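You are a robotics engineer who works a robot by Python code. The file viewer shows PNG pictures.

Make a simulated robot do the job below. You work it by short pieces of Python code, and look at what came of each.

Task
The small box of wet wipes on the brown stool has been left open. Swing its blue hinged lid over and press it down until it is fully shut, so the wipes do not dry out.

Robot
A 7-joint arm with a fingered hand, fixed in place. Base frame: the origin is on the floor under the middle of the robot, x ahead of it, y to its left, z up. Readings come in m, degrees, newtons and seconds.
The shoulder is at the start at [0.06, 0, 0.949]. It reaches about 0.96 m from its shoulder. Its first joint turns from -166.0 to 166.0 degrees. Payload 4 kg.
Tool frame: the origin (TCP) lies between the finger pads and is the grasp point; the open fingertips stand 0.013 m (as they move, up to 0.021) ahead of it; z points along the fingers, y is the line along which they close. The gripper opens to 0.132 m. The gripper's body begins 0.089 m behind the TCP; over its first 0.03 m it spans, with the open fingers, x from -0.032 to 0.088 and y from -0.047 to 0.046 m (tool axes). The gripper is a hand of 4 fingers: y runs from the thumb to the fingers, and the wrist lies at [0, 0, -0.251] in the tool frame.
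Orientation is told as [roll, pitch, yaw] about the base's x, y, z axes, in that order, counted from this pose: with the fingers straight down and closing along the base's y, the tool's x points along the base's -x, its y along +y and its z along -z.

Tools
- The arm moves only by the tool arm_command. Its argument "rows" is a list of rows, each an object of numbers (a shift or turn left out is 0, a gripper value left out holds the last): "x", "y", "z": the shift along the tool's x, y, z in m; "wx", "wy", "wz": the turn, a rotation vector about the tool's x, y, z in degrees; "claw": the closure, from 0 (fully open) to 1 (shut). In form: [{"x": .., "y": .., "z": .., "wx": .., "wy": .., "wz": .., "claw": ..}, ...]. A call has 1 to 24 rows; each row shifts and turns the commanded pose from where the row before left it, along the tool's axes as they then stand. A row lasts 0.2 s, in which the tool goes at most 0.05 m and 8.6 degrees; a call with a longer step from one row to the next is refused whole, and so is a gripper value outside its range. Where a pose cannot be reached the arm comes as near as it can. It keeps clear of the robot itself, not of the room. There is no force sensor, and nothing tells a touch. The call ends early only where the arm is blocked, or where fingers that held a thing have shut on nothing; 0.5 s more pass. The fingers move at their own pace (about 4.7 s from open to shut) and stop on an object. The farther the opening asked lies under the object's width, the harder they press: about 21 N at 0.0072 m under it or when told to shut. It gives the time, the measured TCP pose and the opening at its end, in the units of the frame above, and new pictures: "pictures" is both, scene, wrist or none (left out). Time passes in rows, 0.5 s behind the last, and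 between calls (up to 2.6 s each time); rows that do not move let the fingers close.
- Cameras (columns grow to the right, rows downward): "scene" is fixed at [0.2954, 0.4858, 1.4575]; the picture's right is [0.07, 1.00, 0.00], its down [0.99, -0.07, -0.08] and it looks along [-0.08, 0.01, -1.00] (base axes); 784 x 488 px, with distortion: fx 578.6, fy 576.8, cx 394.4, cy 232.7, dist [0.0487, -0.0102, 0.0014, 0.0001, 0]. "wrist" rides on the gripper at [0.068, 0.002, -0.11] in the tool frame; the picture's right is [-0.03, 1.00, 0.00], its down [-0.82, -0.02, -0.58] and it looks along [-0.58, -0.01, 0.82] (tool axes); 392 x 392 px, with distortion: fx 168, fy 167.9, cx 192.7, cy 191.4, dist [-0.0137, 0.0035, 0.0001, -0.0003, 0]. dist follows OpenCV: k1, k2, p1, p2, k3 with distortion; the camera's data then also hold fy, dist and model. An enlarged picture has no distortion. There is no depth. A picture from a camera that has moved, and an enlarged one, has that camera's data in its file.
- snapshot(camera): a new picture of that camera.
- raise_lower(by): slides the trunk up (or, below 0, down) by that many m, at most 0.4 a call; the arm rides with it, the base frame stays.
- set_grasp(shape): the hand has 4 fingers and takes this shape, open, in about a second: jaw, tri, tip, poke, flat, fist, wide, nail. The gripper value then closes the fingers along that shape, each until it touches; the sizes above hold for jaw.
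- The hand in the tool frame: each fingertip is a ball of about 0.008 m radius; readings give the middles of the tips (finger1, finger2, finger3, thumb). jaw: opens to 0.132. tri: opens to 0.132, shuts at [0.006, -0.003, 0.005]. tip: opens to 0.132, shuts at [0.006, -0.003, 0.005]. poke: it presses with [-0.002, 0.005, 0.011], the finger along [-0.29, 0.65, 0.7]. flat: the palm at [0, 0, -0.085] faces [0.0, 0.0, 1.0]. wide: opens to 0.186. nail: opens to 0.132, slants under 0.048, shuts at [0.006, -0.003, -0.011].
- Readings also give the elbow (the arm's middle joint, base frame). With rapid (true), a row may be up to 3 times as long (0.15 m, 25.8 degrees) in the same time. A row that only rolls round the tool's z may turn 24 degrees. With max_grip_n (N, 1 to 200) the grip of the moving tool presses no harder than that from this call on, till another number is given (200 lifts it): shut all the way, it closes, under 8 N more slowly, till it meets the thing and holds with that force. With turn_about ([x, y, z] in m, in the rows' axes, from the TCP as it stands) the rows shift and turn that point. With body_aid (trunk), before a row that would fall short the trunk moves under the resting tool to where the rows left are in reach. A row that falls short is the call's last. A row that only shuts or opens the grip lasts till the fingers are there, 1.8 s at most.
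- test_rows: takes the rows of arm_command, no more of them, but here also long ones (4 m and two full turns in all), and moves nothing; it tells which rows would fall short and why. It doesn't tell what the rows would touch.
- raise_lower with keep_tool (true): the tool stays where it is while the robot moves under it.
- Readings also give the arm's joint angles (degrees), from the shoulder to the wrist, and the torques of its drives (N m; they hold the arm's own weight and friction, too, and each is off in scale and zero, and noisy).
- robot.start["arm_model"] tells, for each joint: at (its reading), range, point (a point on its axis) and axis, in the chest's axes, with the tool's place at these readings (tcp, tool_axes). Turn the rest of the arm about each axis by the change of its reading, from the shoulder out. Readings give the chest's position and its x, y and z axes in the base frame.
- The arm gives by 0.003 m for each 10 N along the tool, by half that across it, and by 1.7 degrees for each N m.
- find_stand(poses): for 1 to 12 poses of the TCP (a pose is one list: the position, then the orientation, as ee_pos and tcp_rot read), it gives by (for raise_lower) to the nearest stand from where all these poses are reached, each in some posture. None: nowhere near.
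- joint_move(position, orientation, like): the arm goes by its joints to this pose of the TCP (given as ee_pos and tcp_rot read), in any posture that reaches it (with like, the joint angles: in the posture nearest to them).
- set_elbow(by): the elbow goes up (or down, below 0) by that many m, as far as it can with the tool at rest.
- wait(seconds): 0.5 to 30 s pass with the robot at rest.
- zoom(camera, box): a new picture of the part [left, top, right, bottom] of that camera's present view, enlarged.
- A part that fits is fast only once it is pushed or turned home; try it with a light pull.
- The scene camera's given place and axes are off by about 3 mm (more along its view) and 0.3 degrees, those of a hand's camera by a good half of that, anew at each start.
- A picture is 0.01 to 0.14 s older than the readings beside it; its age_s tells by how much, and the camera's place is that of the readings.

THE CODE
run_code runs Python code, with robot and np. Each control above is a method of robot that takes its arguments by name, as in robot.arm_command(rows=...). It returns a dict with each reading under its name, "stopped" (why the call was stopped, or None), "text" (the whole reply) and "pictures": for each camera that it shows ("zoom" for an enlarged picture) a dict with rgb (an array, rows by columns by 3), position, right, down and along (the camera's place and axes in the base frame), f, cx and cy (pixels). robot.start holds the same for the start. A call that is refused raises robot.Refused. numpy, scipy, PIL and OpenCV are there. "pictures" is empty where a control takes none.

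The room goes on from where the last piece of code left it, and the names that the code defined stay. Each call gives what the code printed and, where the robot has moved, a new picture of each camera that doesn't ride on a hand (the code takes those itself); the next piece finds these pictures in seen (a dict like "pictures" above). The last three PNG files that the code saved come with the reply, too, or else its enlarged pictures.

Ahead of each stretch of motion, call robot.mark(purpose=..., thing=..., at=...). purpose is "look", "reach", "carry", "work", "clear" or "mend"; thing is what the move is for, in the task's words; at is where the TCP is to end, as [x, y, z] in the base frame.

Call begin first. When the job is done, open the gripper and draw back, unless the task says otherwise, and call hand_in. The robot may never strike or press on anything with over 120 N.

Request:
begin()

```text
The code runs in /workdir/runs/start0.
time_s: 0.0
ee_pos: [0.0361, 0.435, 0.8479]
tcp_rot: [0.0, 0.0, -0.1]
opening: 0.1319
shape: jaw
fingertips: [[0.0184, 0.0741, 0.0043], [-0.0183, 0.0743, 0.0059], [-0.0177, -0.0737, 0.0044], [0.0182, -0.0742, 0.0046]]
joint angles: [-79.5, 20.3, 16.7, 110.7, -7.5, 50.0, 10.0]
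joint torques: [-1.59, -15.75, 1.23, -4.85, -0.13, 0.07, 0.03]
elbow: [0.0806, 0.1628, 1.2829]
trunk travel left (down, up): [-0.394, 0.196]
chest position: [-0.0012, 0.0016, 0.9488]
chest axes: [[1.0, 0.0, -0.0001], [0.0, 1.0, -0.0001], [0.0001, 0.0001, 1.0]]
at 0 s; pictures: scene
```

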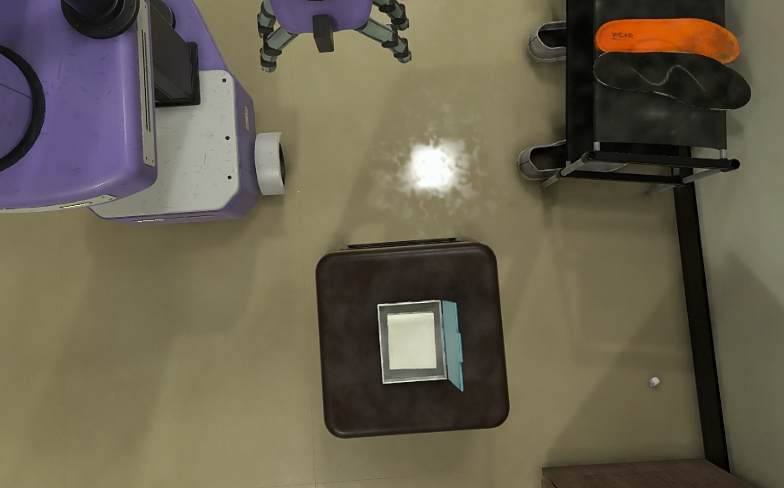

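```python
print(robot.start.keys())
print(robot.start['arm_model'])
from PIL import Image
z=robot.zoom(camera='scene',box=[360,285,490,405])
print(z['text'])
Z1=z['pictures']['zoom']
print({k:v for k,v in Z1.items() if k!='rgb'},Z1['rgb'].shape)
Image.fromarray(Z1['rgb']).save('z1.png')
w=robot.snapshot(camera='wrist')
W0=w['pictures']['wrist']
print({k:v for k,v in W0.items() if k!='rgb'})
Image.fromarray(W0['rgb']).resize((784,784)).save('w0.png')
S0=robot.start['pictures']['scene']
print({k:v for k,v in S0.items() if k!='rgb'})
```

```text
dict_keys(['stopped', 'text', 'time_s', 'ee_pos', 'tcp_rot', 'opening', 'shape', 'fingertips', 'joint angles', 'joint torques', 'elbow', 'trunk travel left (down, up)', 'chest position', 'chest axes', 'pictures', 'arm_model'])
{'at': [-79.45, 20.28, 16.67, 110.72, -7.47, 50.02, 9.95], 'range': [[-164.0, 164.0], [-84.0, 118.0], [-147.0, 147.0], [2.0, 147.0], [-164.0, 164.0], [-115.0, 115.0], [-172.0, 172.0]], 'point': [[0.0599, -0.0001, -0.1654], [0.0599, -0.0001, 0.0002], [0.067, 0.0377, 0.1042], [0.0789, 0.1609, 0.3345], [0.0656, 0.2651, 0.295], [0.0359, 0.4347, 0.1507], [0.0359, 0.4347, 0.0807]], 'axis': [[0.0001, 0.0001, -1.0], [-0.9831, 0.1831, -0.0001], [0.0634, 0.3406, 0.9381], [-0.9911, -0.0891, 0.0993], [-0.1323, 0.7549, -0.6424], [-0.985, -0.1728, -0.0003], [0.0002, 0.0002, -1.0]], 'slides': [False, False, False, False, False, False, False], 'tcp': [0.036, 0.4347, -0.1006], 'tool_axes': [[-1.0, 0.0, -0.0002], [0.0, 1.0, 0.0002], [0.0002, 0.0002, -1.0]]}
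4.08 times; it has an f, cx and cy of its own
{'position': array([0.2954, 0.4858, 1.4575]), 'right': array([0.0672, 0.9977, 0.    ]), 'down': array([ 0.9947, -0.067 , -0.0781]), 'along': array([-0.0779,  0.0052, -0.9969]), 'f': 2363.5, 'cx': 267.2, 'cy': -213.9, 'age_s': 0.119} (488, 784, 3)
{'position': array([-0.0314,  0.4358,  0.9583]), 'right': array([ 2.590e-02,  9.997e-01, -6.000e-04]), 'down': array([ 0.8161, -0.0207,  0.5775]), 'along': array([ 0.5773, -0.0156, -0.8164]), 'f': 168.0, 'cx': 192.7, 'cy': 191.4, 'fy': 167.9, 'dist': array([-0.0137,  0.0035,  0.0001, -0.0003,  0.    ]), 'model': 'radial', 'age_s': 0.121}
{'position': array([0.2954, 0.4858, 1.4575]), 'right': array([0.0672, 0.9977, 0.    ]), 'down': array([ 0.9947, -0.067 , -0.0781]), 'along': array([-0.0779,  0.0052, -0.9969]), 'f': 578.6, 'cx': 394.4, 'cy': 232.7, 'fy': 576.8, 'dist': array([ 0.0487, -0.0102,  0.0014,  0.0001,  0.    ]), 'model': 'radial', 'age_s': 0.119}
at 0 s; pictures: z1.png, w0.png
```

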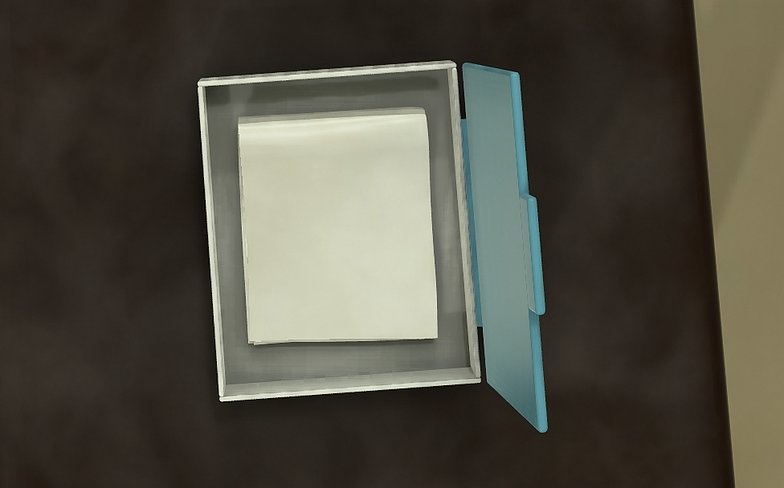

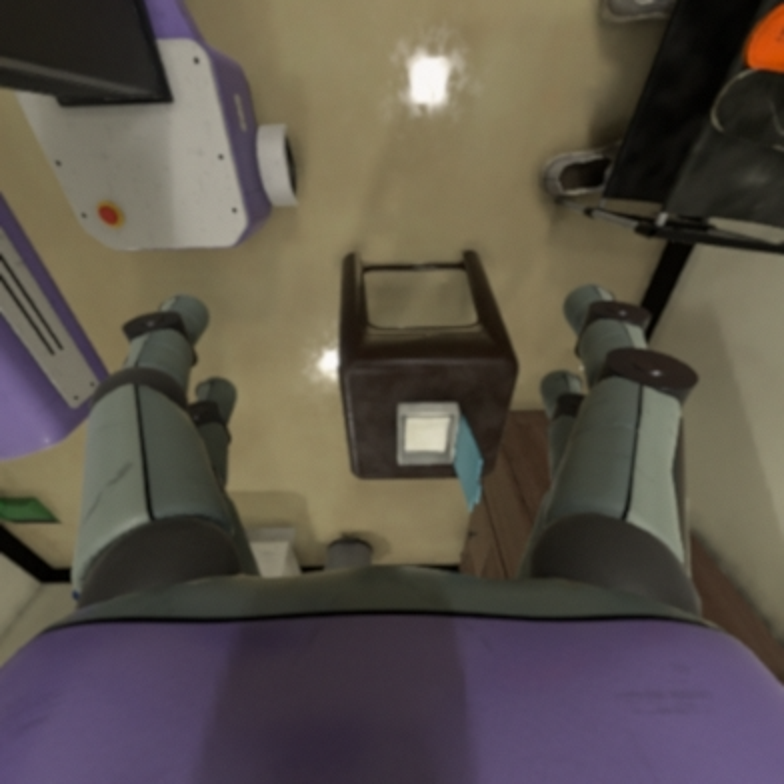

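```python
z=robot.zoom(camera='wrist',box=[185,192,255,262])
print(z['text'])
Z2=z['pictures']['zoom']
print({k:v for k,v in Z2.items() if k!='rgb'},Z2['rgb'].shape)
Image.fromarray(Z2['rgb']).resize((784,784),Image.BICUBIC).save('z2.png')
z=robot.zoom(camera='wrist',box=[150,115,290,255])
Z3=z['pictures']['zoom']
print({k:v for k,v in Z3.items() if k!='rgb'},Z3['rgb'].shape)
Image.fromarray(Z3['rgb']).resize((784,784),Image.BICUBIC).save('z3.png')
```

```text
5.58 times; it has an f, cx and cy of its own
{'position': array([-0.0314,  0.4358,  0.9583]), 'right': array([ 2.590e-02,  9.997e-01, -6.000e-04]), 'down': array([ 0.8161, -0.0207,  0.5775]), 'along': array([ 0.5773, -0.0156, -0.8164]), 'f': 936.8, 'cx': 42.8, 'cy': -3.4, 'age_s': 0.121} (392, 392, 3)
{'position': array([-0.0314,  0.4358,  0.9583]), 'right': array([ 2.590e-02,  9.997e-01, -6.000e-04]), 'down': array([ 0.8161, -0.0207,  0.5775]), 'along': array([ 0.5773, -0.0156, -0.8164]), 'f': 467.0, 'cx': 119.3, 'cy': 213.9, 'age_s': 0.121} (392, 392, 3)
at 0 s; pictures: z2.png, z3.png
```

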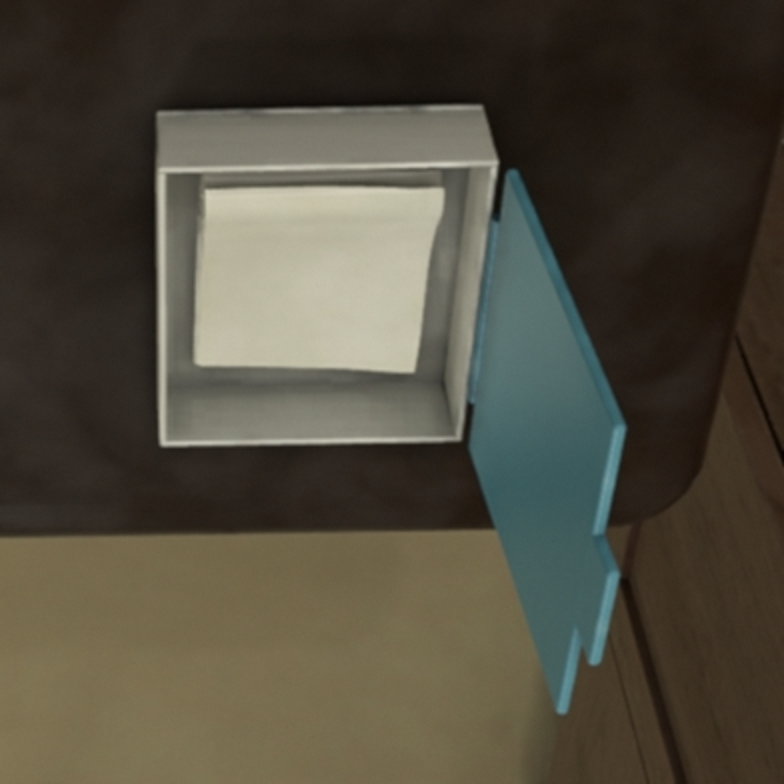

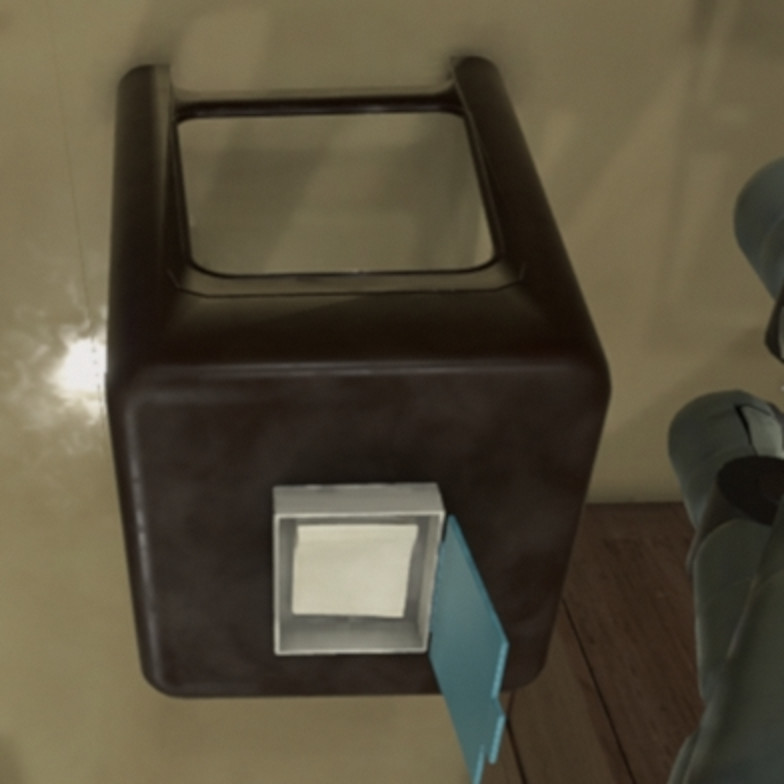

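```python
def ray(P,u,v):
    d=P['along']+P['right']*(u-P['cx'])/P['f']+P['down']*(v-P['cy'])/P.get('fy',P['f'])
    return np.array(P['position']),d/np.linalg.norm(d)
def tri(*rs):
    A=np.zeros((3,3));b=np.zeros(3)
    for o,d in rs:
        M=np.eye(3)-np.outer(d,d);A+=M;b+=M@o
    p=np.linalg.solve(A,b)
    return p,[np.linalg.norm(np.cross(p-o,d)) for o,d in rs]
def proj(P,p):
    q=np.array(p)-P['position']
    return np.array([P['cx']+P['f']*(q@P['right'])/(q@P['along']),P['cy']+P.get('fy',P['f'])*(q@P['down'])/(q@P['along'])])
pts={'rim_nl':((198,79),(159,169)),'rim_nr':((457,62),(498,160)),'rim_fl':((220,401),(161,446)),'rim_fr':((481,383),(462,440)),
'lid_n_base':((466,64),(513,171)),'lid_n_top':((517,72),(622,427)),'lid_f_top':((544,432),(563,713)),'tab_n':((533,197),(615,573)),'tab_f':((542,314),(596,664))}
G={}
for k,(a,b) in pts.items():
    p,e=tri(ray(Z1,*a),ray(Z2,b[0]/2-.25,b[1]/2-.25));G[k]=p
    print(k,p.round(4),np.round(e,4))
# bottom of the box
for k,uv in (('rim_nl',(157,112)),('rim_nr',(483,105))):
    o,d=ray(Z2,uv[0]/2,uv[1]/2)
    print(tri((o,d),(G[k],np.array([0,0,1.]))))
```

```text
rim_nl [0.3357 0.4519 0.5303] [0.0041 0.0041]
rim_nr [0.3366 0.5535 0.5279] [0.004 0.004]
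rim_fl [0.4595 0.4523 0.5292] [0.0042 0.0042]
rim_fr [0.4601 0.5537 0.5283] [0.0039 0.0039]
lid_n_base [0.3373 0.557  0.5322] [0.0036 0.0036]
lid_n_top [0.3369 0.5662 0.6325] [0.0038 0.0038]
lid_f_top [0.4597 0.5661 0.6324] [0.0038 0.0038]
tab_n [0.3787 0.5672 0.6452] [0.0037 0.0037]
tab_f [0.418  0.5673 0.6452] [0.0037 0.0037]
(array([0.33575237, 0.45002793, 0.50379005]), [np.float64(0.0018815989696424624), np.float64(0.0018815989696423616)])
(array([0.33714029, 0.55171558, 0.50118683]), [np.float64(0.001903727783865053), np.float64(0.0019037277838651126)])
at 0 s; pictures: none, as the robot has not moved
```

```python
z=robot.zoom(camera='scene',box=[245,0,425,100]);Image.fromarray(z['pictures']['zoom']['rgb']).save('a.png')
z=robot.zoom(camera='wrist',box=[240,130,380,270]);Image.fromarray(z['pictures']['zoom']['rgb']).resize((784,784),Image.BICUBIC).save('b.png')
for k,(a,b) in pts.items():
    o,d=ray(Z1,*a);p1=o+d*((G[k]-o)@d)
    o,d=ray(Z2,b[0]/2-.25,b[1]/2-.25);p2=o+d*((G[k]-o)@d)
    print(k,p1.round(4),p2.round(4))
from scipy.spatial.transform import Rotation as Rot
R0=np.diag([-1.,1,-1])
def Rt(rpy): return Rot.from_euler('xyz',rpy,degrees=True).as_matrix()@R0
def mkrows(p,R,wps):
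    rows=[]
    for q,Q,c in wps:
        d=R.T@(np.array(q)-p);w=Rot.from_matrix(R.T@Q).as_rotvec(degrees=True)
        r=dict(x=d[0],y=d[1],z=d[2],wx=w[0],wy=w[1],wz=w[2])
        if c is not None:r['claw']=c
        rows.append({k:float(v) for k,v in r.items()});p=np.array(q);R=Q
    return rows
p0=np.array(robot.start['ee_pos']);Rs=Rt(robot.start['tcp_rot'])
for y in (0.555,0.60):
    print(robot.test_rows(rows=mkrows(p0,Rs,[((0.27,0.54,0.68),R0,None),((0.398,y,0.625),R0,None),((0.398,0.43,0.54),R0,None)]))['text'])
```

```text
rim_nl [0.3354 0.456  0.5302] [0.336  0.4478 0.5305]
rim_nr [0.3357 0.5574 0.5281] [0.3375 0.5497 0.5276]
rim_fl [0.4593 0.4565 0.529 ] [0.4598 0.4481 0.5294]
rim_fr [0.4593 0.5576 0.5285] [0.4608 0.5499 0.5281]
lid_n_base [0.3365 0.5605 0.5324] [0.3382 0.5534 0.5319]
lid_n_top [0.336  0.5698 0.6328] [0.3379 0.5626 0.6322]
lid_f_top [0.4589 0.5698 0.6326] [0.4605 0.5624 0.6322]
tab_n [0.3778 0.5708 0.6455] [0.3796 0.5636 0.645 ]
tab_f [0.4172 0.5709 0.6454] [0.4188 0.5638 0.6449]
every row is in reach
fingertips at the last pose, as now bent (base frame): [[0.38, 0.504, 0.536], [0.416, 0.505, 0.536], [0.416, 0.357, 0.536], [0.38, 0.356, 0.536]]
every row is in reach
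fingertips at the last pose, as now bent (base frame): [[0.38, 0.504, 0.536], [0.416, 0.505, 0.536], [0.416, 0.357, 0.536], [0.38, 0.356, 0.536]]
at 0 s; pictures: scene, a.png, b.png
```

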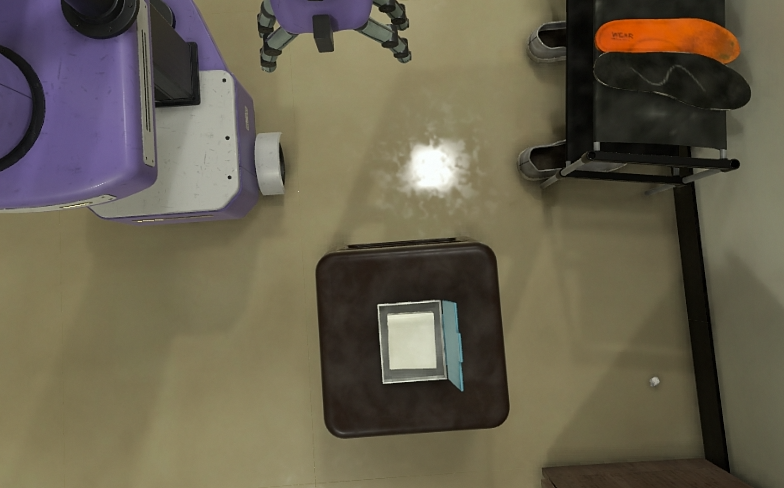

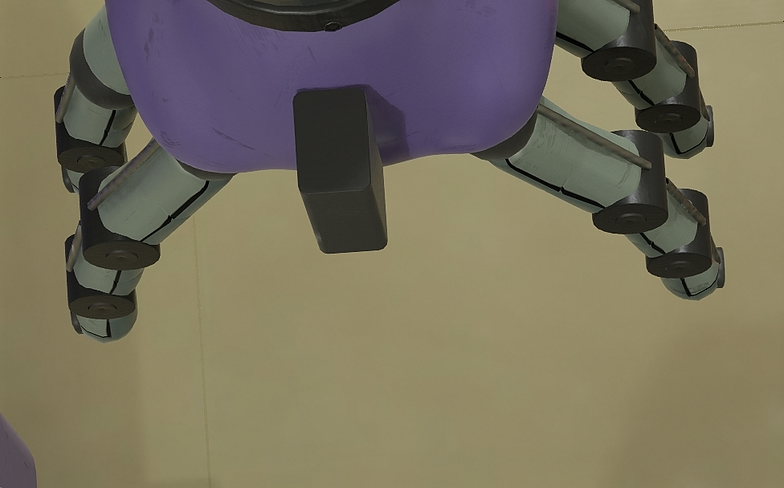

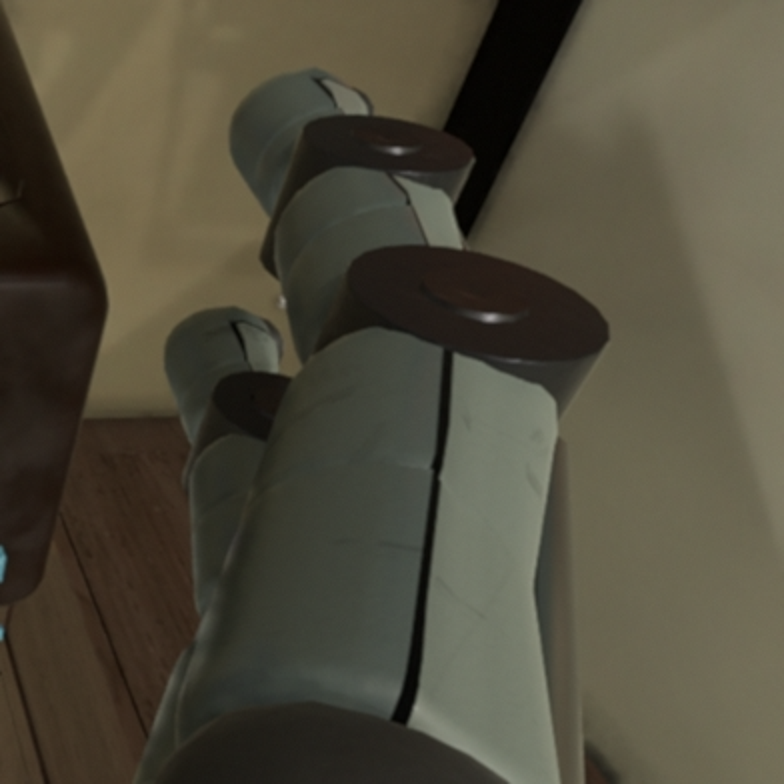

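```python
cur=dict(p=p0.copy(),R=Rs.copy())
def go(wps,pictures='wrist',**kw):
    rows=mkrows(cur['p'],cur['R'],wps)
    r=robot.arm_command(rows=rows,pictures=pictures,**kw)
    cur['p']=np.array(wps[-1][0],float);cur['R']=wps[-1][1]
    print(r['text']);print('cmd',cur['p'].round(4),'stopped',r['stopped'])
    return r
def ease(n):
    t=np.arange(1,n+1)/n
    return 0.35*t+0.65*(3*t*t-2*t**3)
def bez(P,t):
    P=[np.array(p,float) for p in P]
    while len(P)>1:P=[a*(1-t)+b*t for a,b in zip(P[:-1],P[1:])]
    return P[0]
robot.mark(purpose='reach',thing='blue hinged lid',at=[0.398,0.551,0.626])
n=12
wps=[(bez([p0,(0.14,0.51,0.755),(0.26,0.543,0.685)],t),R0,min(0.6,0.055*(i+1))) for i,t in enumerate(ease(n))]
r=go(wps)
W1=r['pictures']['wrist'];Image.fromarray(W1['rgb']).resize((784,784),Image.BICUBIC).save('a.png')
z=robot.zoom(camera='wrist',box=[115,150,255,290]);Z4=z['pictures']['zoom'];Image.fromarray(Z4['rgb']).resize((784,784),Image.BICUBIC).save('b.png')
for k in G:print(k,(proj(Z4,G[k])*2+.5).round())
```

```text
time_s: 2.9
ee_pos: [0.2606, 0.5447, 0.6856]
tcp_rot: [0.0, 0.0, -0.1]
opening: 0.0505
shape: jaw
fingertips: [[0.0179, 0.0331, 0.0051], [-0.0184, 0.0332, 0.0047], [-0.0177, -0.0329, 0.0052], [0.0179, -0.033, 0.0051]]
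joint angles: [-62.3, 53.7, 12.1, 81.3, -13.4, 46.4, -11.1]
joint torques: [-2.04, -24.56, 1.6, -4.33, -0.22, 0.02, 0.06]
elbow: [0.1996, 0.2856, 1.1381]
joints allow a turn about the tool's z of: [230.0, -190.0]
trunk travel left (down, up): [-0.394, 0.196]
chest position: [-0.0012, 0.0016, 0.9488]
chest axes: [[1.0, 0.0, -0.0001], [0.0, 1.0, -0.0001], [0.0001, 0.0001, 1.0]]
cmd [0.26  0.543 0.685] stopped None
rim_nl [158. 126.]
rim_nr [475. 118.]
rim_fl [221. 399.]
rim_fr [476. 394.]
lid_n_base [486. 126.]
lid_n_top [545. 335.]
lid_f_top [528. 637.]
tab_n [547. 498.]
tab_f [541. 593.]
at 3 s; pictures: scene, a.png, b.png
```

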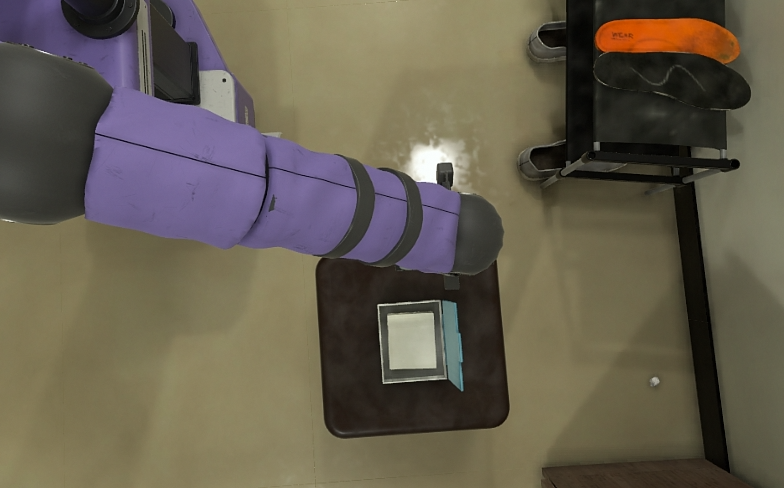

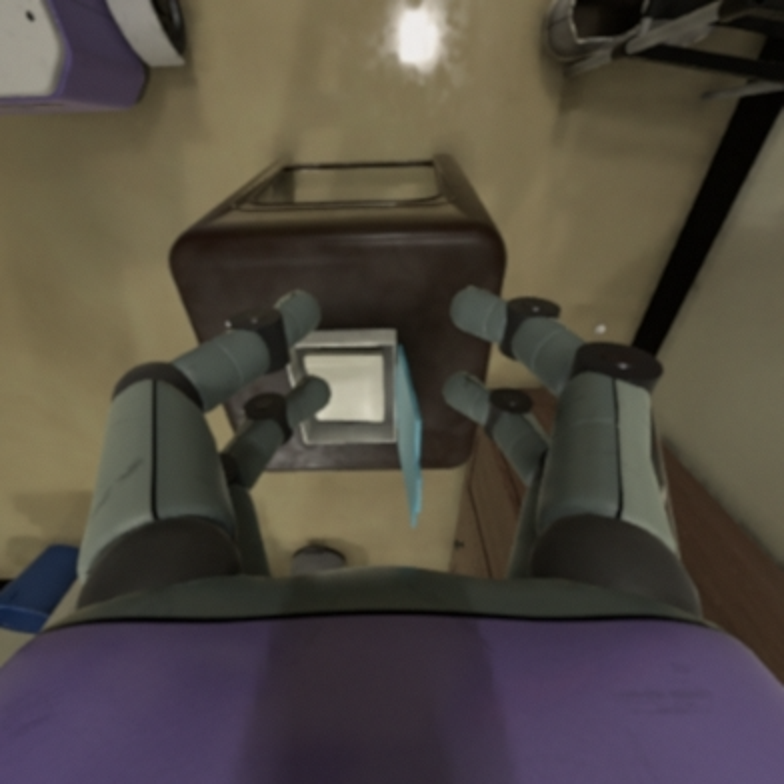

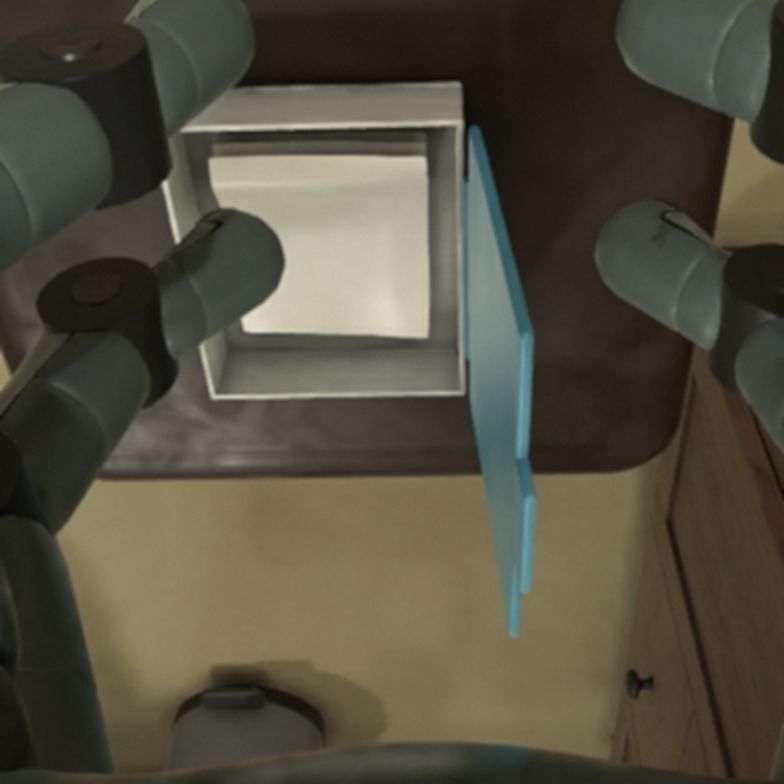

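```python
p4={'rim_nr':(464,121),'rim_fl':(211,399),'rim_fr':(466,395),'lid_n_base':(474,127),'lid_n_top':(527,334),'lid_f_top':(515,635),'tab_n':(530,496),'tab_f':(526,591)}
H={}
for k,c in p4.items():
    a,b=pts[k]
    r2=ray(Z2,b[0]/2-.25,b[1]/2-.25);r4=ray(Z4,c[0]/2-.25,c[1]/2-.25)
    o,d=ray(Z1,*a);r1=(o-np.array([0,0.0078,0]),d)
    p,e=tri(r2,r4);q,e2=tri(r1,r2,r4);H[k]=q
    print(k,p.round(4),np.round(e,4),q.round(4),np.round(e2,4))
print(tri(ray(Z4,461/2,82/2),(H['rim_nr'],np.array([0,0,1.]))))
v=H['lid_n_top']-H['lid_n_base'];print(np.linalg.norm(v),np.degrees(np.arctan2(v[2],-v[1])))
```

```text
rim_nr [0.3386 0.5501 0.5262] [0. 0.] [0.3359 0.5495 0.5299] [0.0003 0.0005 0.0008]
rim_fl [0.46   0.4481 0.5288] [0.0003 0.0003] [0.4592 0.4484 0.5296] [0.0003 0.0004 0.0002]
rim_fr [0.4603 0.5498 0.5285] [0.0001 0.0001] [0.4592 0.5497 0.5295] [0.     0.0002 0.0001]
lid_n_base [0.337  0.5531 0.5332] [0. 0.] [0.3365 0.5528 0.534 ] [0.0003 0.0001 0.0003]
lid_n_top [0.3351 0.5618 0.6345] [0.0002 0.0002] [0.3359 0.562  0.6337] [0.     0.0002 0.0002]
lid_f_top [0.4605 0.5623 0.6317] [0.0005 0.0005] [0.4589 0.5621 0.6326] [0.0001 0.0005 0.0005]
tab_n [0.3768 0.5629 0.6466] [0.0004 0.0004] [0.3778 0.563  0.6458] [0.0001 0.0004 0.0004]
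tab_f [0.4172 0.5633 0.6455] [0.0005 0.0005] [0.4171 0.5632 0.6455] [0.0002 0.0005 0.0005]
(array([0.33593507, 0.54966702, 0.50368146]), [np.float64(0.0001261935449259081), np.float64(0.000126193544925832)])
0.10008196909786499 95.22287046819903
at 3 s; pictures: none, as the robot has not moved
```

```python
XC=0.3975
tgt=(XC,0.549,0.623)
robot.mark(purpose='reach',thing='blue hinged lid',at=list(tgt))
a=cur['p'].copy()
wps=[(bez([a,(0.34,0.556,0.655),tgt],t),R0,0.6) for t in ease(7)]
r=go(wps)
W2=r['pictures']['wrist'];Image.fromarray(W2['rgb']).resize((784,784),Image.BICUBIC).save('a.png')
```

```text
time_s: 4.9
ee_pos: [0.3952, 0.5517, 0.625]
tcp_rot: [0.0, 0.0, -0.1]
opening: 0.0523
shape: jaw
fingertips: [[0.0168, 0.0337, 0.0043], [-0.018, 0.0338, 0.0059], [-0.0184, -0.0333, 0.0058], [0.0181, -0.0341, 0.0054]]
joint angles: [-53.0, 69.9, 12.4, 57.6, -14.5, 53.9, -24.1]
joint torques: [-1.98, -27.44, 1.55, -4.71, -0.19, 0.02, 0.07]
elbow: [0.2721, 0.2907, 1.044]
joints allow a turn about the tool's z of: [220.0, -160.0]
trunk travel left (down, up): [-0.394, 0.196]
chest position: [-0.0011, 0.0016, 0.9488]
chest axes: [[1.0, 0.0, -0.0002], [0.0, 1.0, -0.0001], [0.0002, 0.0001, 1.0]]
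cmd [0.3975 0.549  0.623 ] stopped None
at 5 s; pictures: scene, a.png
```

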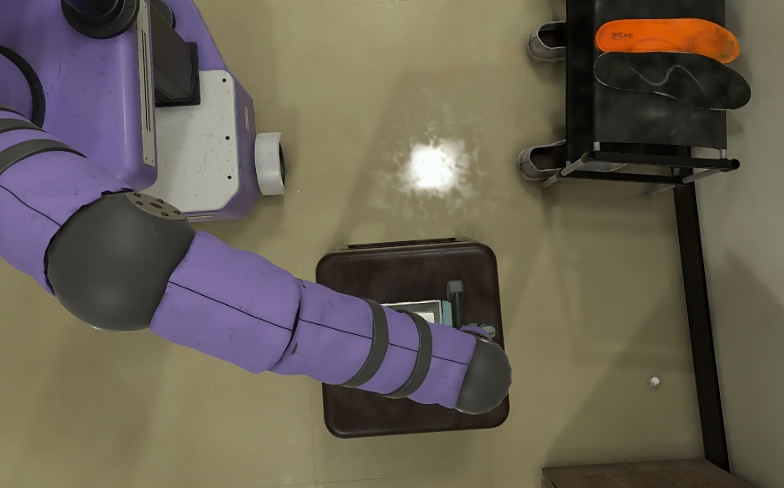

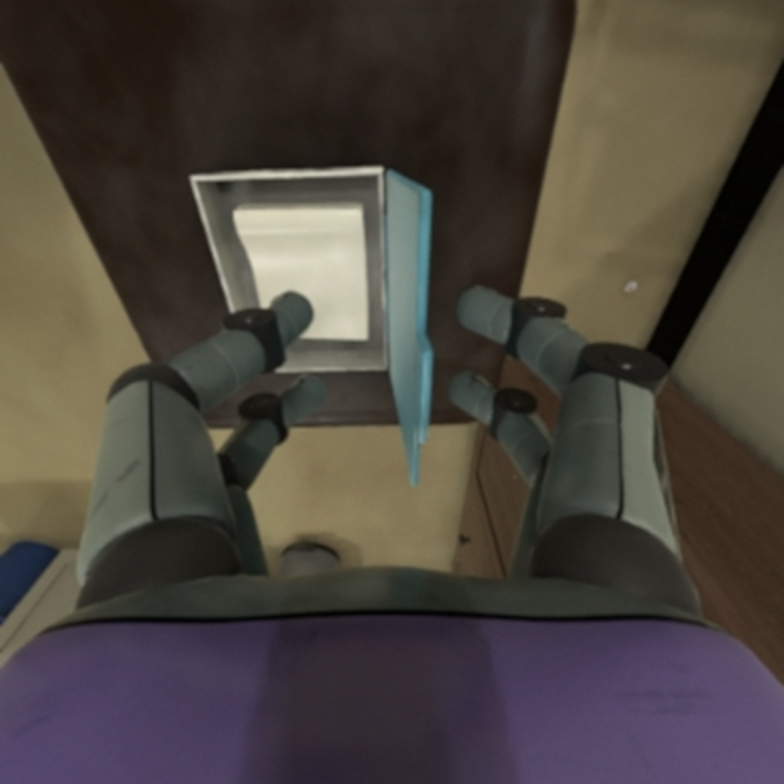

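```python
z=robot.zoom(camera='wrist',box=[80,70,260,250]);Z5=z['pictures']['zoom'];Image.fromarray(Z5['rgb']).resize((784,784),Image.BICUBIC).save('b.png')
print(W2['position'],Z5['position'])
H['rim_nl']=np.array([0.3356,0.4482,0.5297])
for k in H:print(k,(proj(Z5,H[k])*2+.5).round())
```

```text
[0.3281 0.5523 0.7354] [0.3281 0.5523 0.7354]
rim_nr [482.  58.]
rim_fl [195. 501.]
rim_fr [494. 495.]
lid_n_base [496.  61.]
lid_n_top [574.  94.]
lid_f_top [551. 745.]
tab_n [577. 449.]
tab_f [568. 649.]
rim_nl [59. 69.]
at 5 s; pictures: b.png
```

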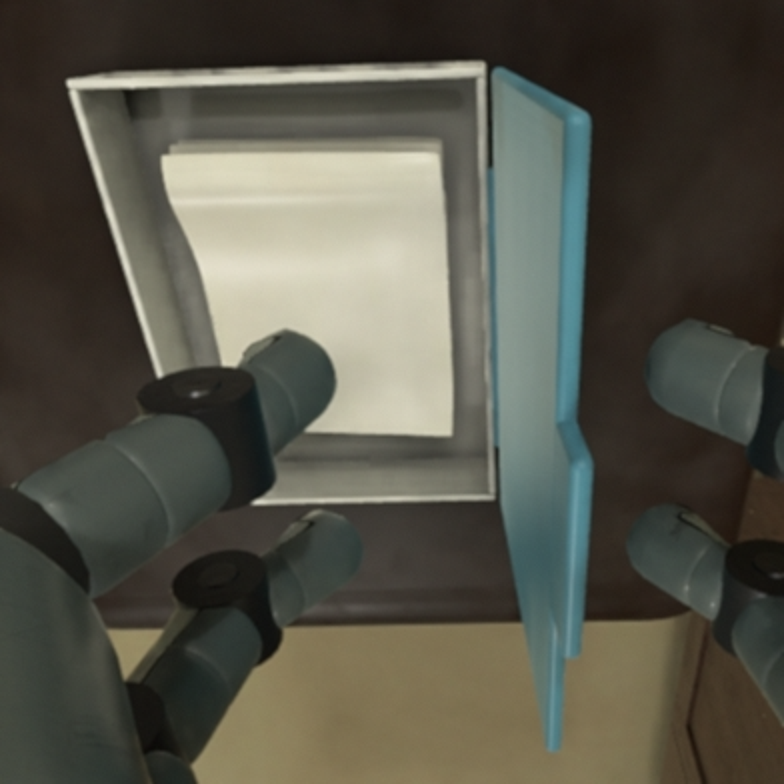

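```python
HY,HZ,RR,HH=0.551,0.531,0.088,0.0115
def arc(th):
    t=np.radians(th)
    return np.array([XC,HY-RR*np.cos(t)+HH*np.sin(t)-0.0338,HZ+RR*np.sin(t)+HH*np.cos(t)+0.005])
ths=[100,94,87,79,70,61,52,43,34,26,19,13,9]
robot.mark(purpose='work',thing='blue hinged lid',at=[float(v) for v in arc(ths[-1])])
r=go([(arc(t),R0,0.6) for t in ths])
W3=r['pictures']['wrist'];Image.fromarray(W3['rgb']).resize((784,784),Image.BICUBIC).save('a.png')
z=robot.zoom(camera='wrist',box=[170,50,390,270]);Z6=z['pictures']['zoom'];Image.fromarray(Z6['rgb']).resize((784,784),Image.BICUBIC).save('b.png')
for k in H:
    if 'rim' in k:print(k,(proj(Z6,H[k])*2+.5).round())
```

```text
time_s: 8.0
ee_pos: [0.3978, 0.4327, 0.5599]
tcp_rot: [0.0, 0.0, -0.1]
opening: 0.0525
shape: jaw
fingertips: [[0.0168, 0.0337, 0.0043], [-0.018, 0.0338, 0.0059], [-0.0184, -0.0333, 0.0058], [0.0181, -0.0341, 0.0054]]
joint angles: [-45.5, 64.5, 9.9, 85.5, -17.3, 31.6, -25.4]
joint torques: [-1.45, -24.5, 1.51, -3.21, -0.22, 0.01, 0.08]
elbow: [0.3009, 0.254, 1.0778]
joints allow a turn about the tool's z of: [250.0, -180.0]
trunk travel left (down, up): [-0.394, 0.196]
chest position: [-0.0012, 0.0016, 0.9488]
chest axes: [[1.0, 0.0, -0.0001], [0.0, 1.0, -0.0001], [0.0001, 0.0001, 1.0]]
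cmd [0.3975 0.4321 0.5611] stopped None
rim_nr [665. 110.]
rim_fl [137. 579.]
rim_fr [454. 573.]
rim_nl [156. 123.]
at 8 s; pictures: scene, a.png, b.png
```

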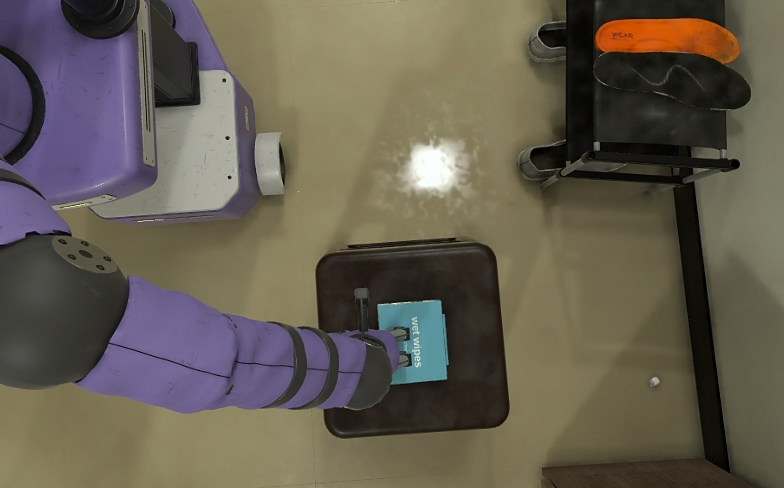

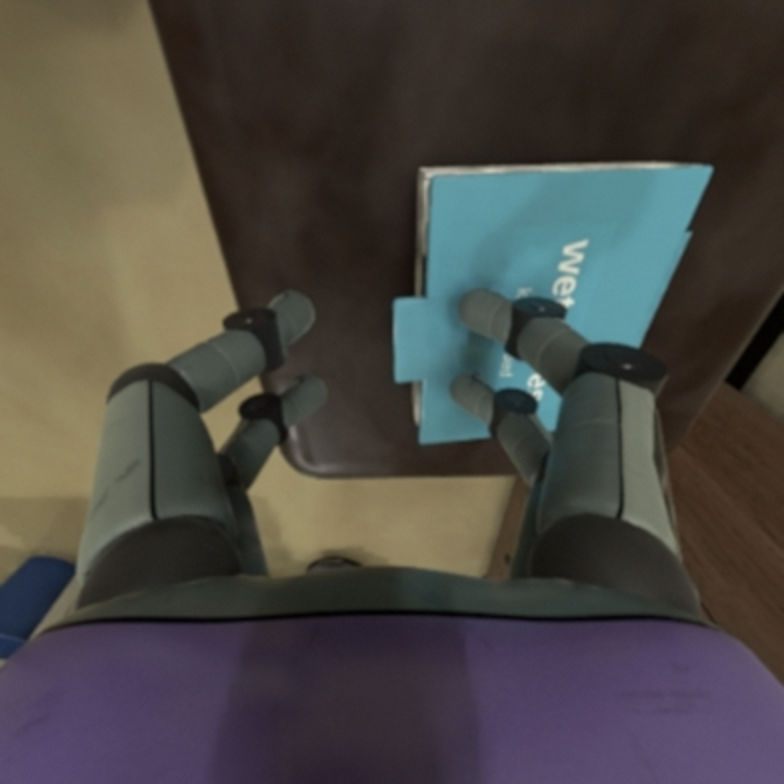

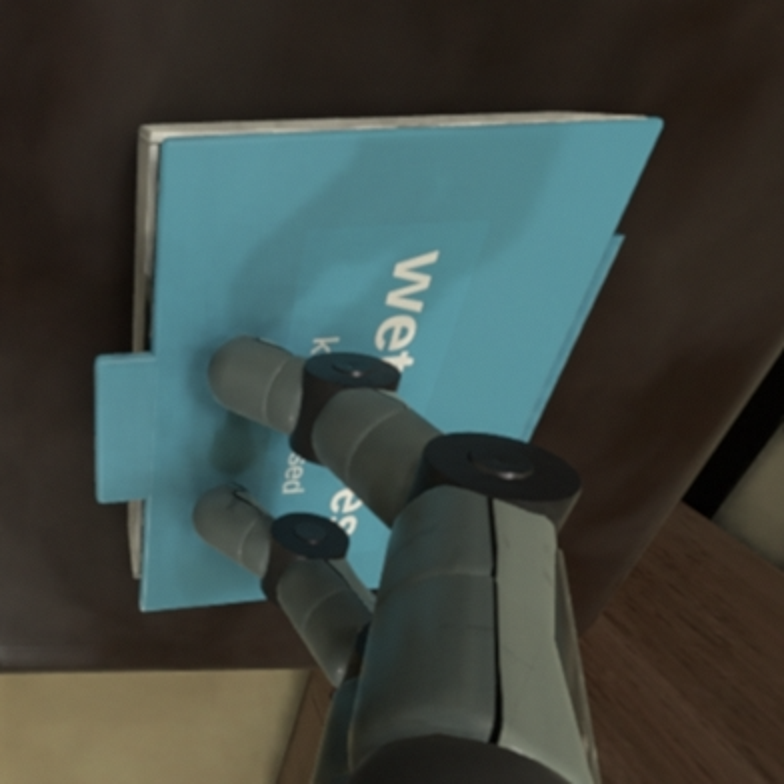

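```python
T_free=np.array(r['joint torques'])
robot.mark(purpose='work',thing='blue hinged lid',at=[XC,0.4295,0.541])
r=go([((XC,y,zz),R0,0.6) for y,zz in ((0.4307,0.555),(0.4298,0.550),(0.4295,0.546),(0.4295,0.543),(0.4295,0.541))])
print(np.array(r['joint torques'])-T_free)
W4=r['pictures']['wrist'];Image.fromarray(W4['rgb']).resize((784,784),Image.BICUBIC).save('a.png')
z=robot.zoom(camera='wrist',box=[170,50,390,270]);Z7=z['pictures']['zoom'];Image.fromarray(Z7['rgb']).resize((784,784),Image.BICUBIC).save('b.png')
z=robot.zoom(camera='scene',box=[360,285,490,405]);Z8=z['pictures']['zoom'];Image.fromarray(Z8['rgb']).save('c.png')
for k in H:
    if 'rim' in k:print(k,(proj(Z7,H[k])*2+.5).round(),(proj(Z7,H[k]+[0,0,0.004])*2+.5).round())
```

```text
time_s: 9.4
ee_pos: [0.3987, 0.4323, 0.5461]
tcp_rot: [0.8, -0.2, 0.1]
opening: 0.0525
shape: jaw
fingertips: [[0.0168, 0.0337, 0.0043], [-0.018, 0.0338, 0.0059], [-0.0184, -0.0333, 0.0058], [0.0181, -0.0341, 0.0054]]
joint angles: [-45.3, 66.3, 9.8, 85.1, -17.6, 29.6, -25.5]
joint torques: [-0.53, -19.61, 0.55, -1.35, -0.39, 0.16, 0.02]
elbow: [0.3016, 0.258, 1.0652]
joints allow a turn about the tool's z of: [250.0, -180.0]
trunk travel left (down, up): [-0.394, 0.196]
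chest position: [-0.0015, 0.0013, 0.9489]
chest axes: [[1.0, 0.0, 0.0003], [0.0, 1.0, 0.0003], [-0.0003, -0.0003, 1.0]]
cmd [0.3975 0.4295 0.541 ] stopped None
[ 0.92  4.89 -0.96  1.86 -0.17  0.15 -0.06]
rim_nr [723. 118.] [743. 119.]
rim_fl [138. 615.] [139. 625.]
rim_fr [474. 607.] [482. 617.]
rim_nl [160. 131.] [162. 132.]
at 9 s; pictures: scene, a.png, b.png, c.png
```

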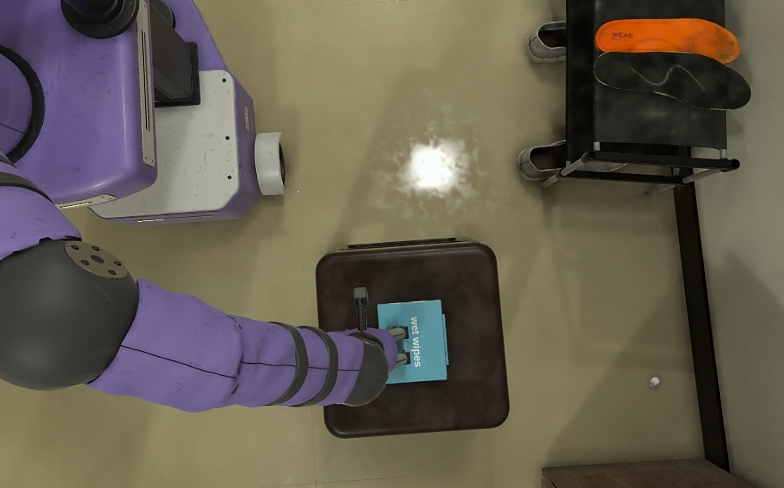

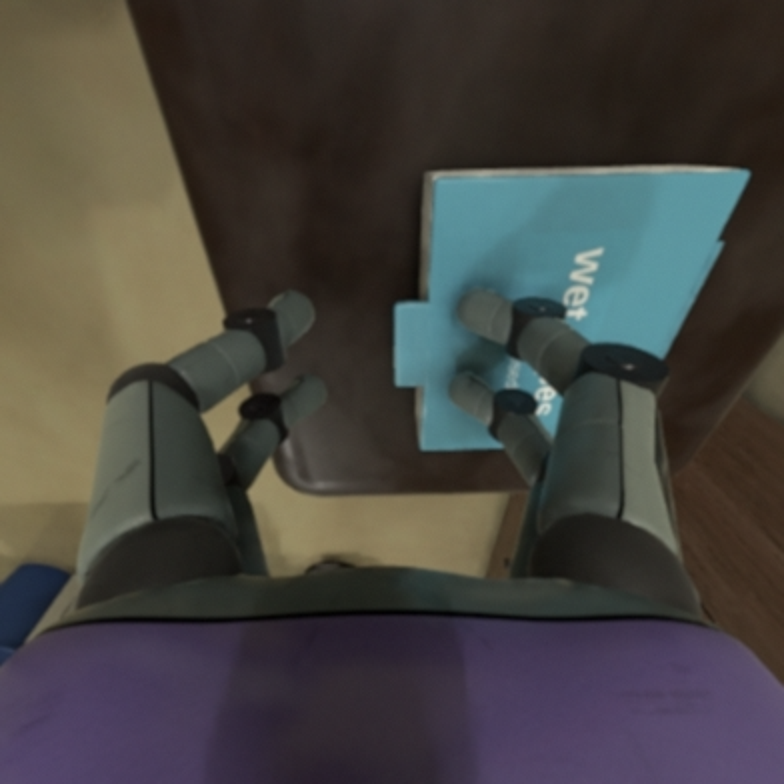

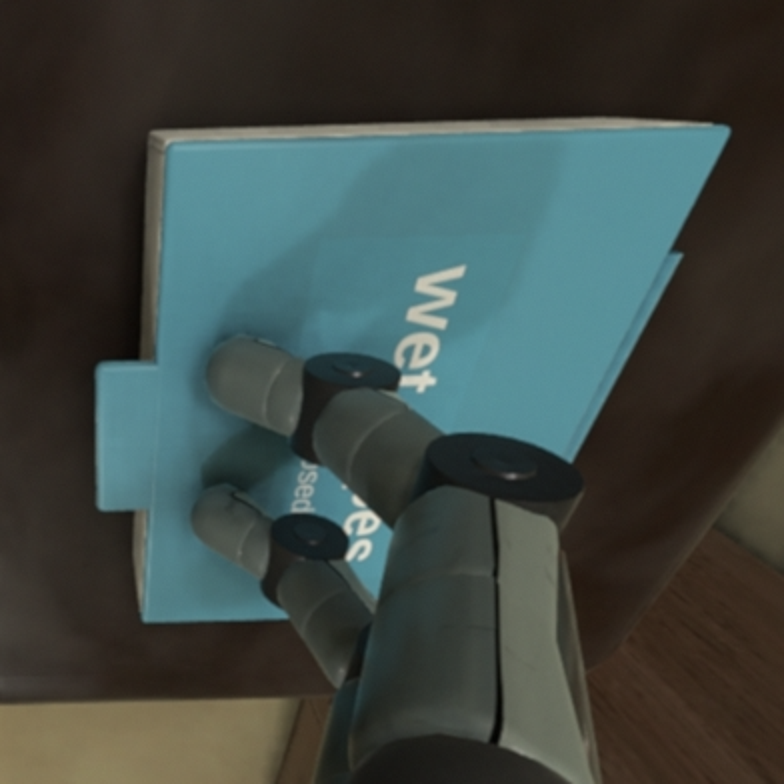

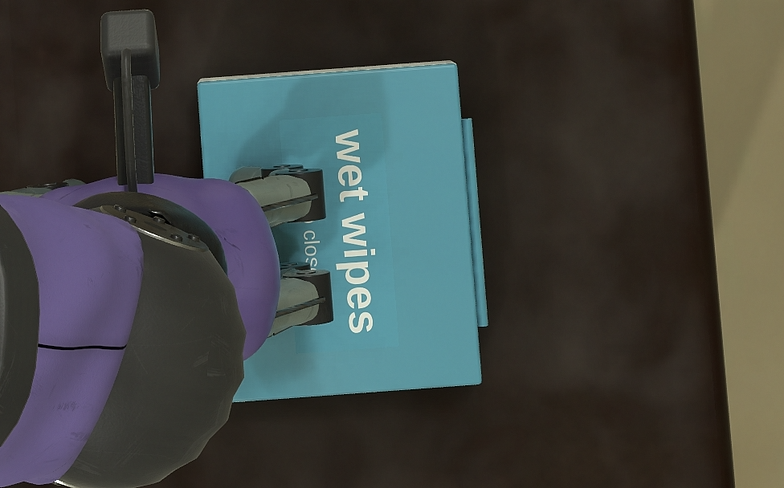

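```python
z=robot.zoom(camera='wrist',box=[185,75,250,140]);Z9=z['pictures']['zoom'];Image.fromarray(Z9['rgb']).resize((784,784),Image.BICUBIC).save('a.png')
z=robot.zoom(camera='wrist',box=[180,170,245,235]);Z10=z['pictures']['zoom'];Image.fromarray(Z10['rgb']).resize((784,784),Image.BICUBIC).save('b.png')
print(Z9['position'],Z7['position'])
# lid plane from its corners
for k,uv in dict(nl=(167,143),nr=(731,127),fl=(143,623)).items():
    o,d=ray(Z7,uv[0]/2-.25,uv[1]/2-.25);print(k,(o+d*(0.533-o[2])/d[2]).round(4))
```

```text
[0.3288 0.4326 0.6554] [0.3288 0.4326 0.6554]
nl [0.3372 0.4492 0.533 ]
nr [0.3371 0.549  0.533 ]
fl [0.459  0.4496 0.533 ]
at 9 s; pictures: a.png, b.png
```

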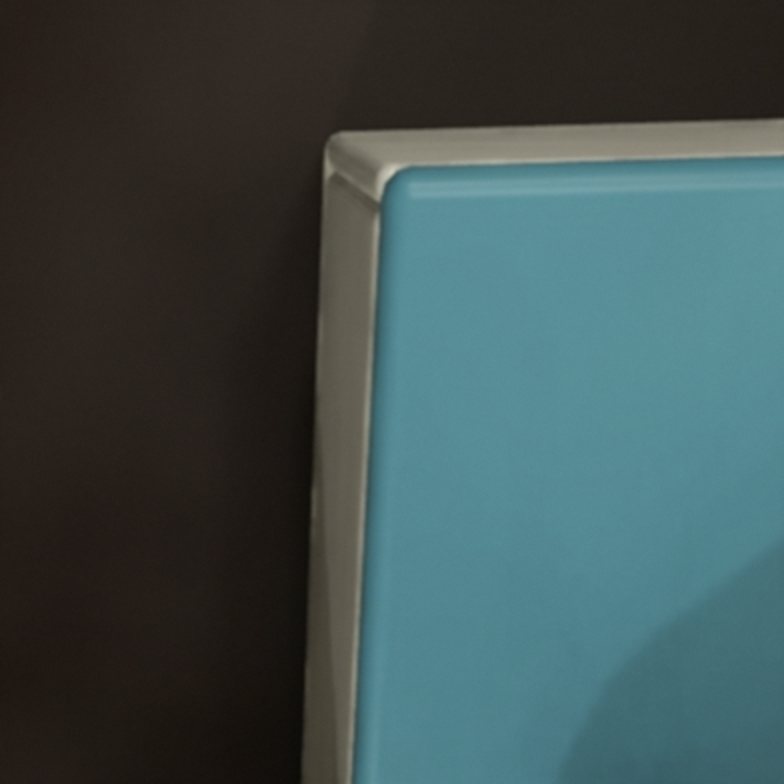

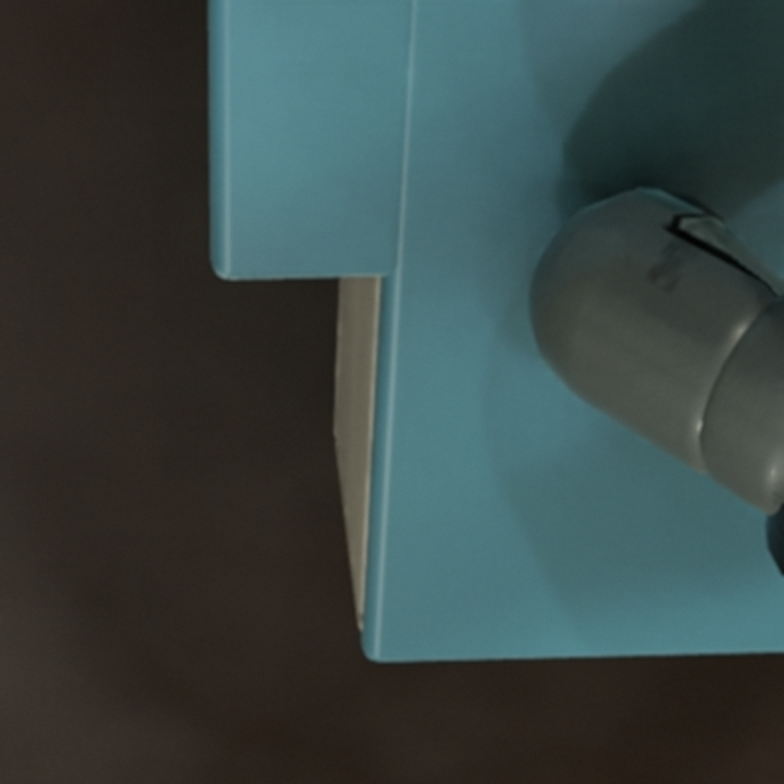

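```python
tgt=(0.27,0.45,0.67)
robot.mark(purpose='clear',thing='blue hinged lid',at=list(tgt))
a=np.array([XC,0.4295,0.551])
wps=[(a,R0,0.6)]
n=11
for i,t in enumerate(ease(n)):
    wps.append((bez([a,(XC,0.4295,0.63),tgt],t),R0,float(np.clip(0.6-0.065*i,0,0.6))))
r=go(wps)
W5=r['pictures']['wrist'];Image.fromarray(W5['rgb']).resize((784,784),Image.BICUBIC).save('a.png')
c=proj(W5,(0.336,0.499,0.53));print(c)
z=robot.zoom(camera='wrist',box=[int(c[0]-38),int(c[1]-30),int(c[0]+38),int(c[1]+46)]);Z11=z['pictures']['zoom'];Image.fromarray(Z11['rgb']).resize((784,784),Image.BICUBIC).save('b.png')
z=robot.zoom(camera='scene',box=[360,285,490,405]);Z12=z['pictures']['zoom'];Image.fromarray(Z12['rgb']).save('c.png')
```

```text
time_s: 12.3
ee_pos: [0.2695, 0.4507, 0.6696]
tcp_rot: [0.0, -0.1, 0.0]
opening: 0.1284
shape: jaw
fingertips: [[0.0185, 0.0731, 0.005], [-0.0186, 0.0735, 0.0059], [-0.0184, -0.0741, 0.0059], [0.0178, -0.0733, 0.0054]]
joint angles: [-57.0, 45.9, 11.0, 102.6, -14.7, 32.8, -12.8]
joint torques: [-1.2, -21.21, 1.92, -3.77, -0.09, 0.17, -0.02]
elbow: [0.2139, 0.2462, 1.1813]
joints allow a turn about the tool's z of: [240.0, -200.0]
trunk travel left (down, up): [-0.394, 0.196]
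chest position: [-0.0011, 0.0017, 0.9488]
chest axes: [[1.0, 0.0, -0.0002], [0.0, 1.0, -0.0002], [0.0002, 0.0002, 1.0]]
cmd [0.27 0.45 0.67] stopped None
[222.59924687 169.50617072]
at 12 s; pictures: scene, a.png, b.png, c.png
```

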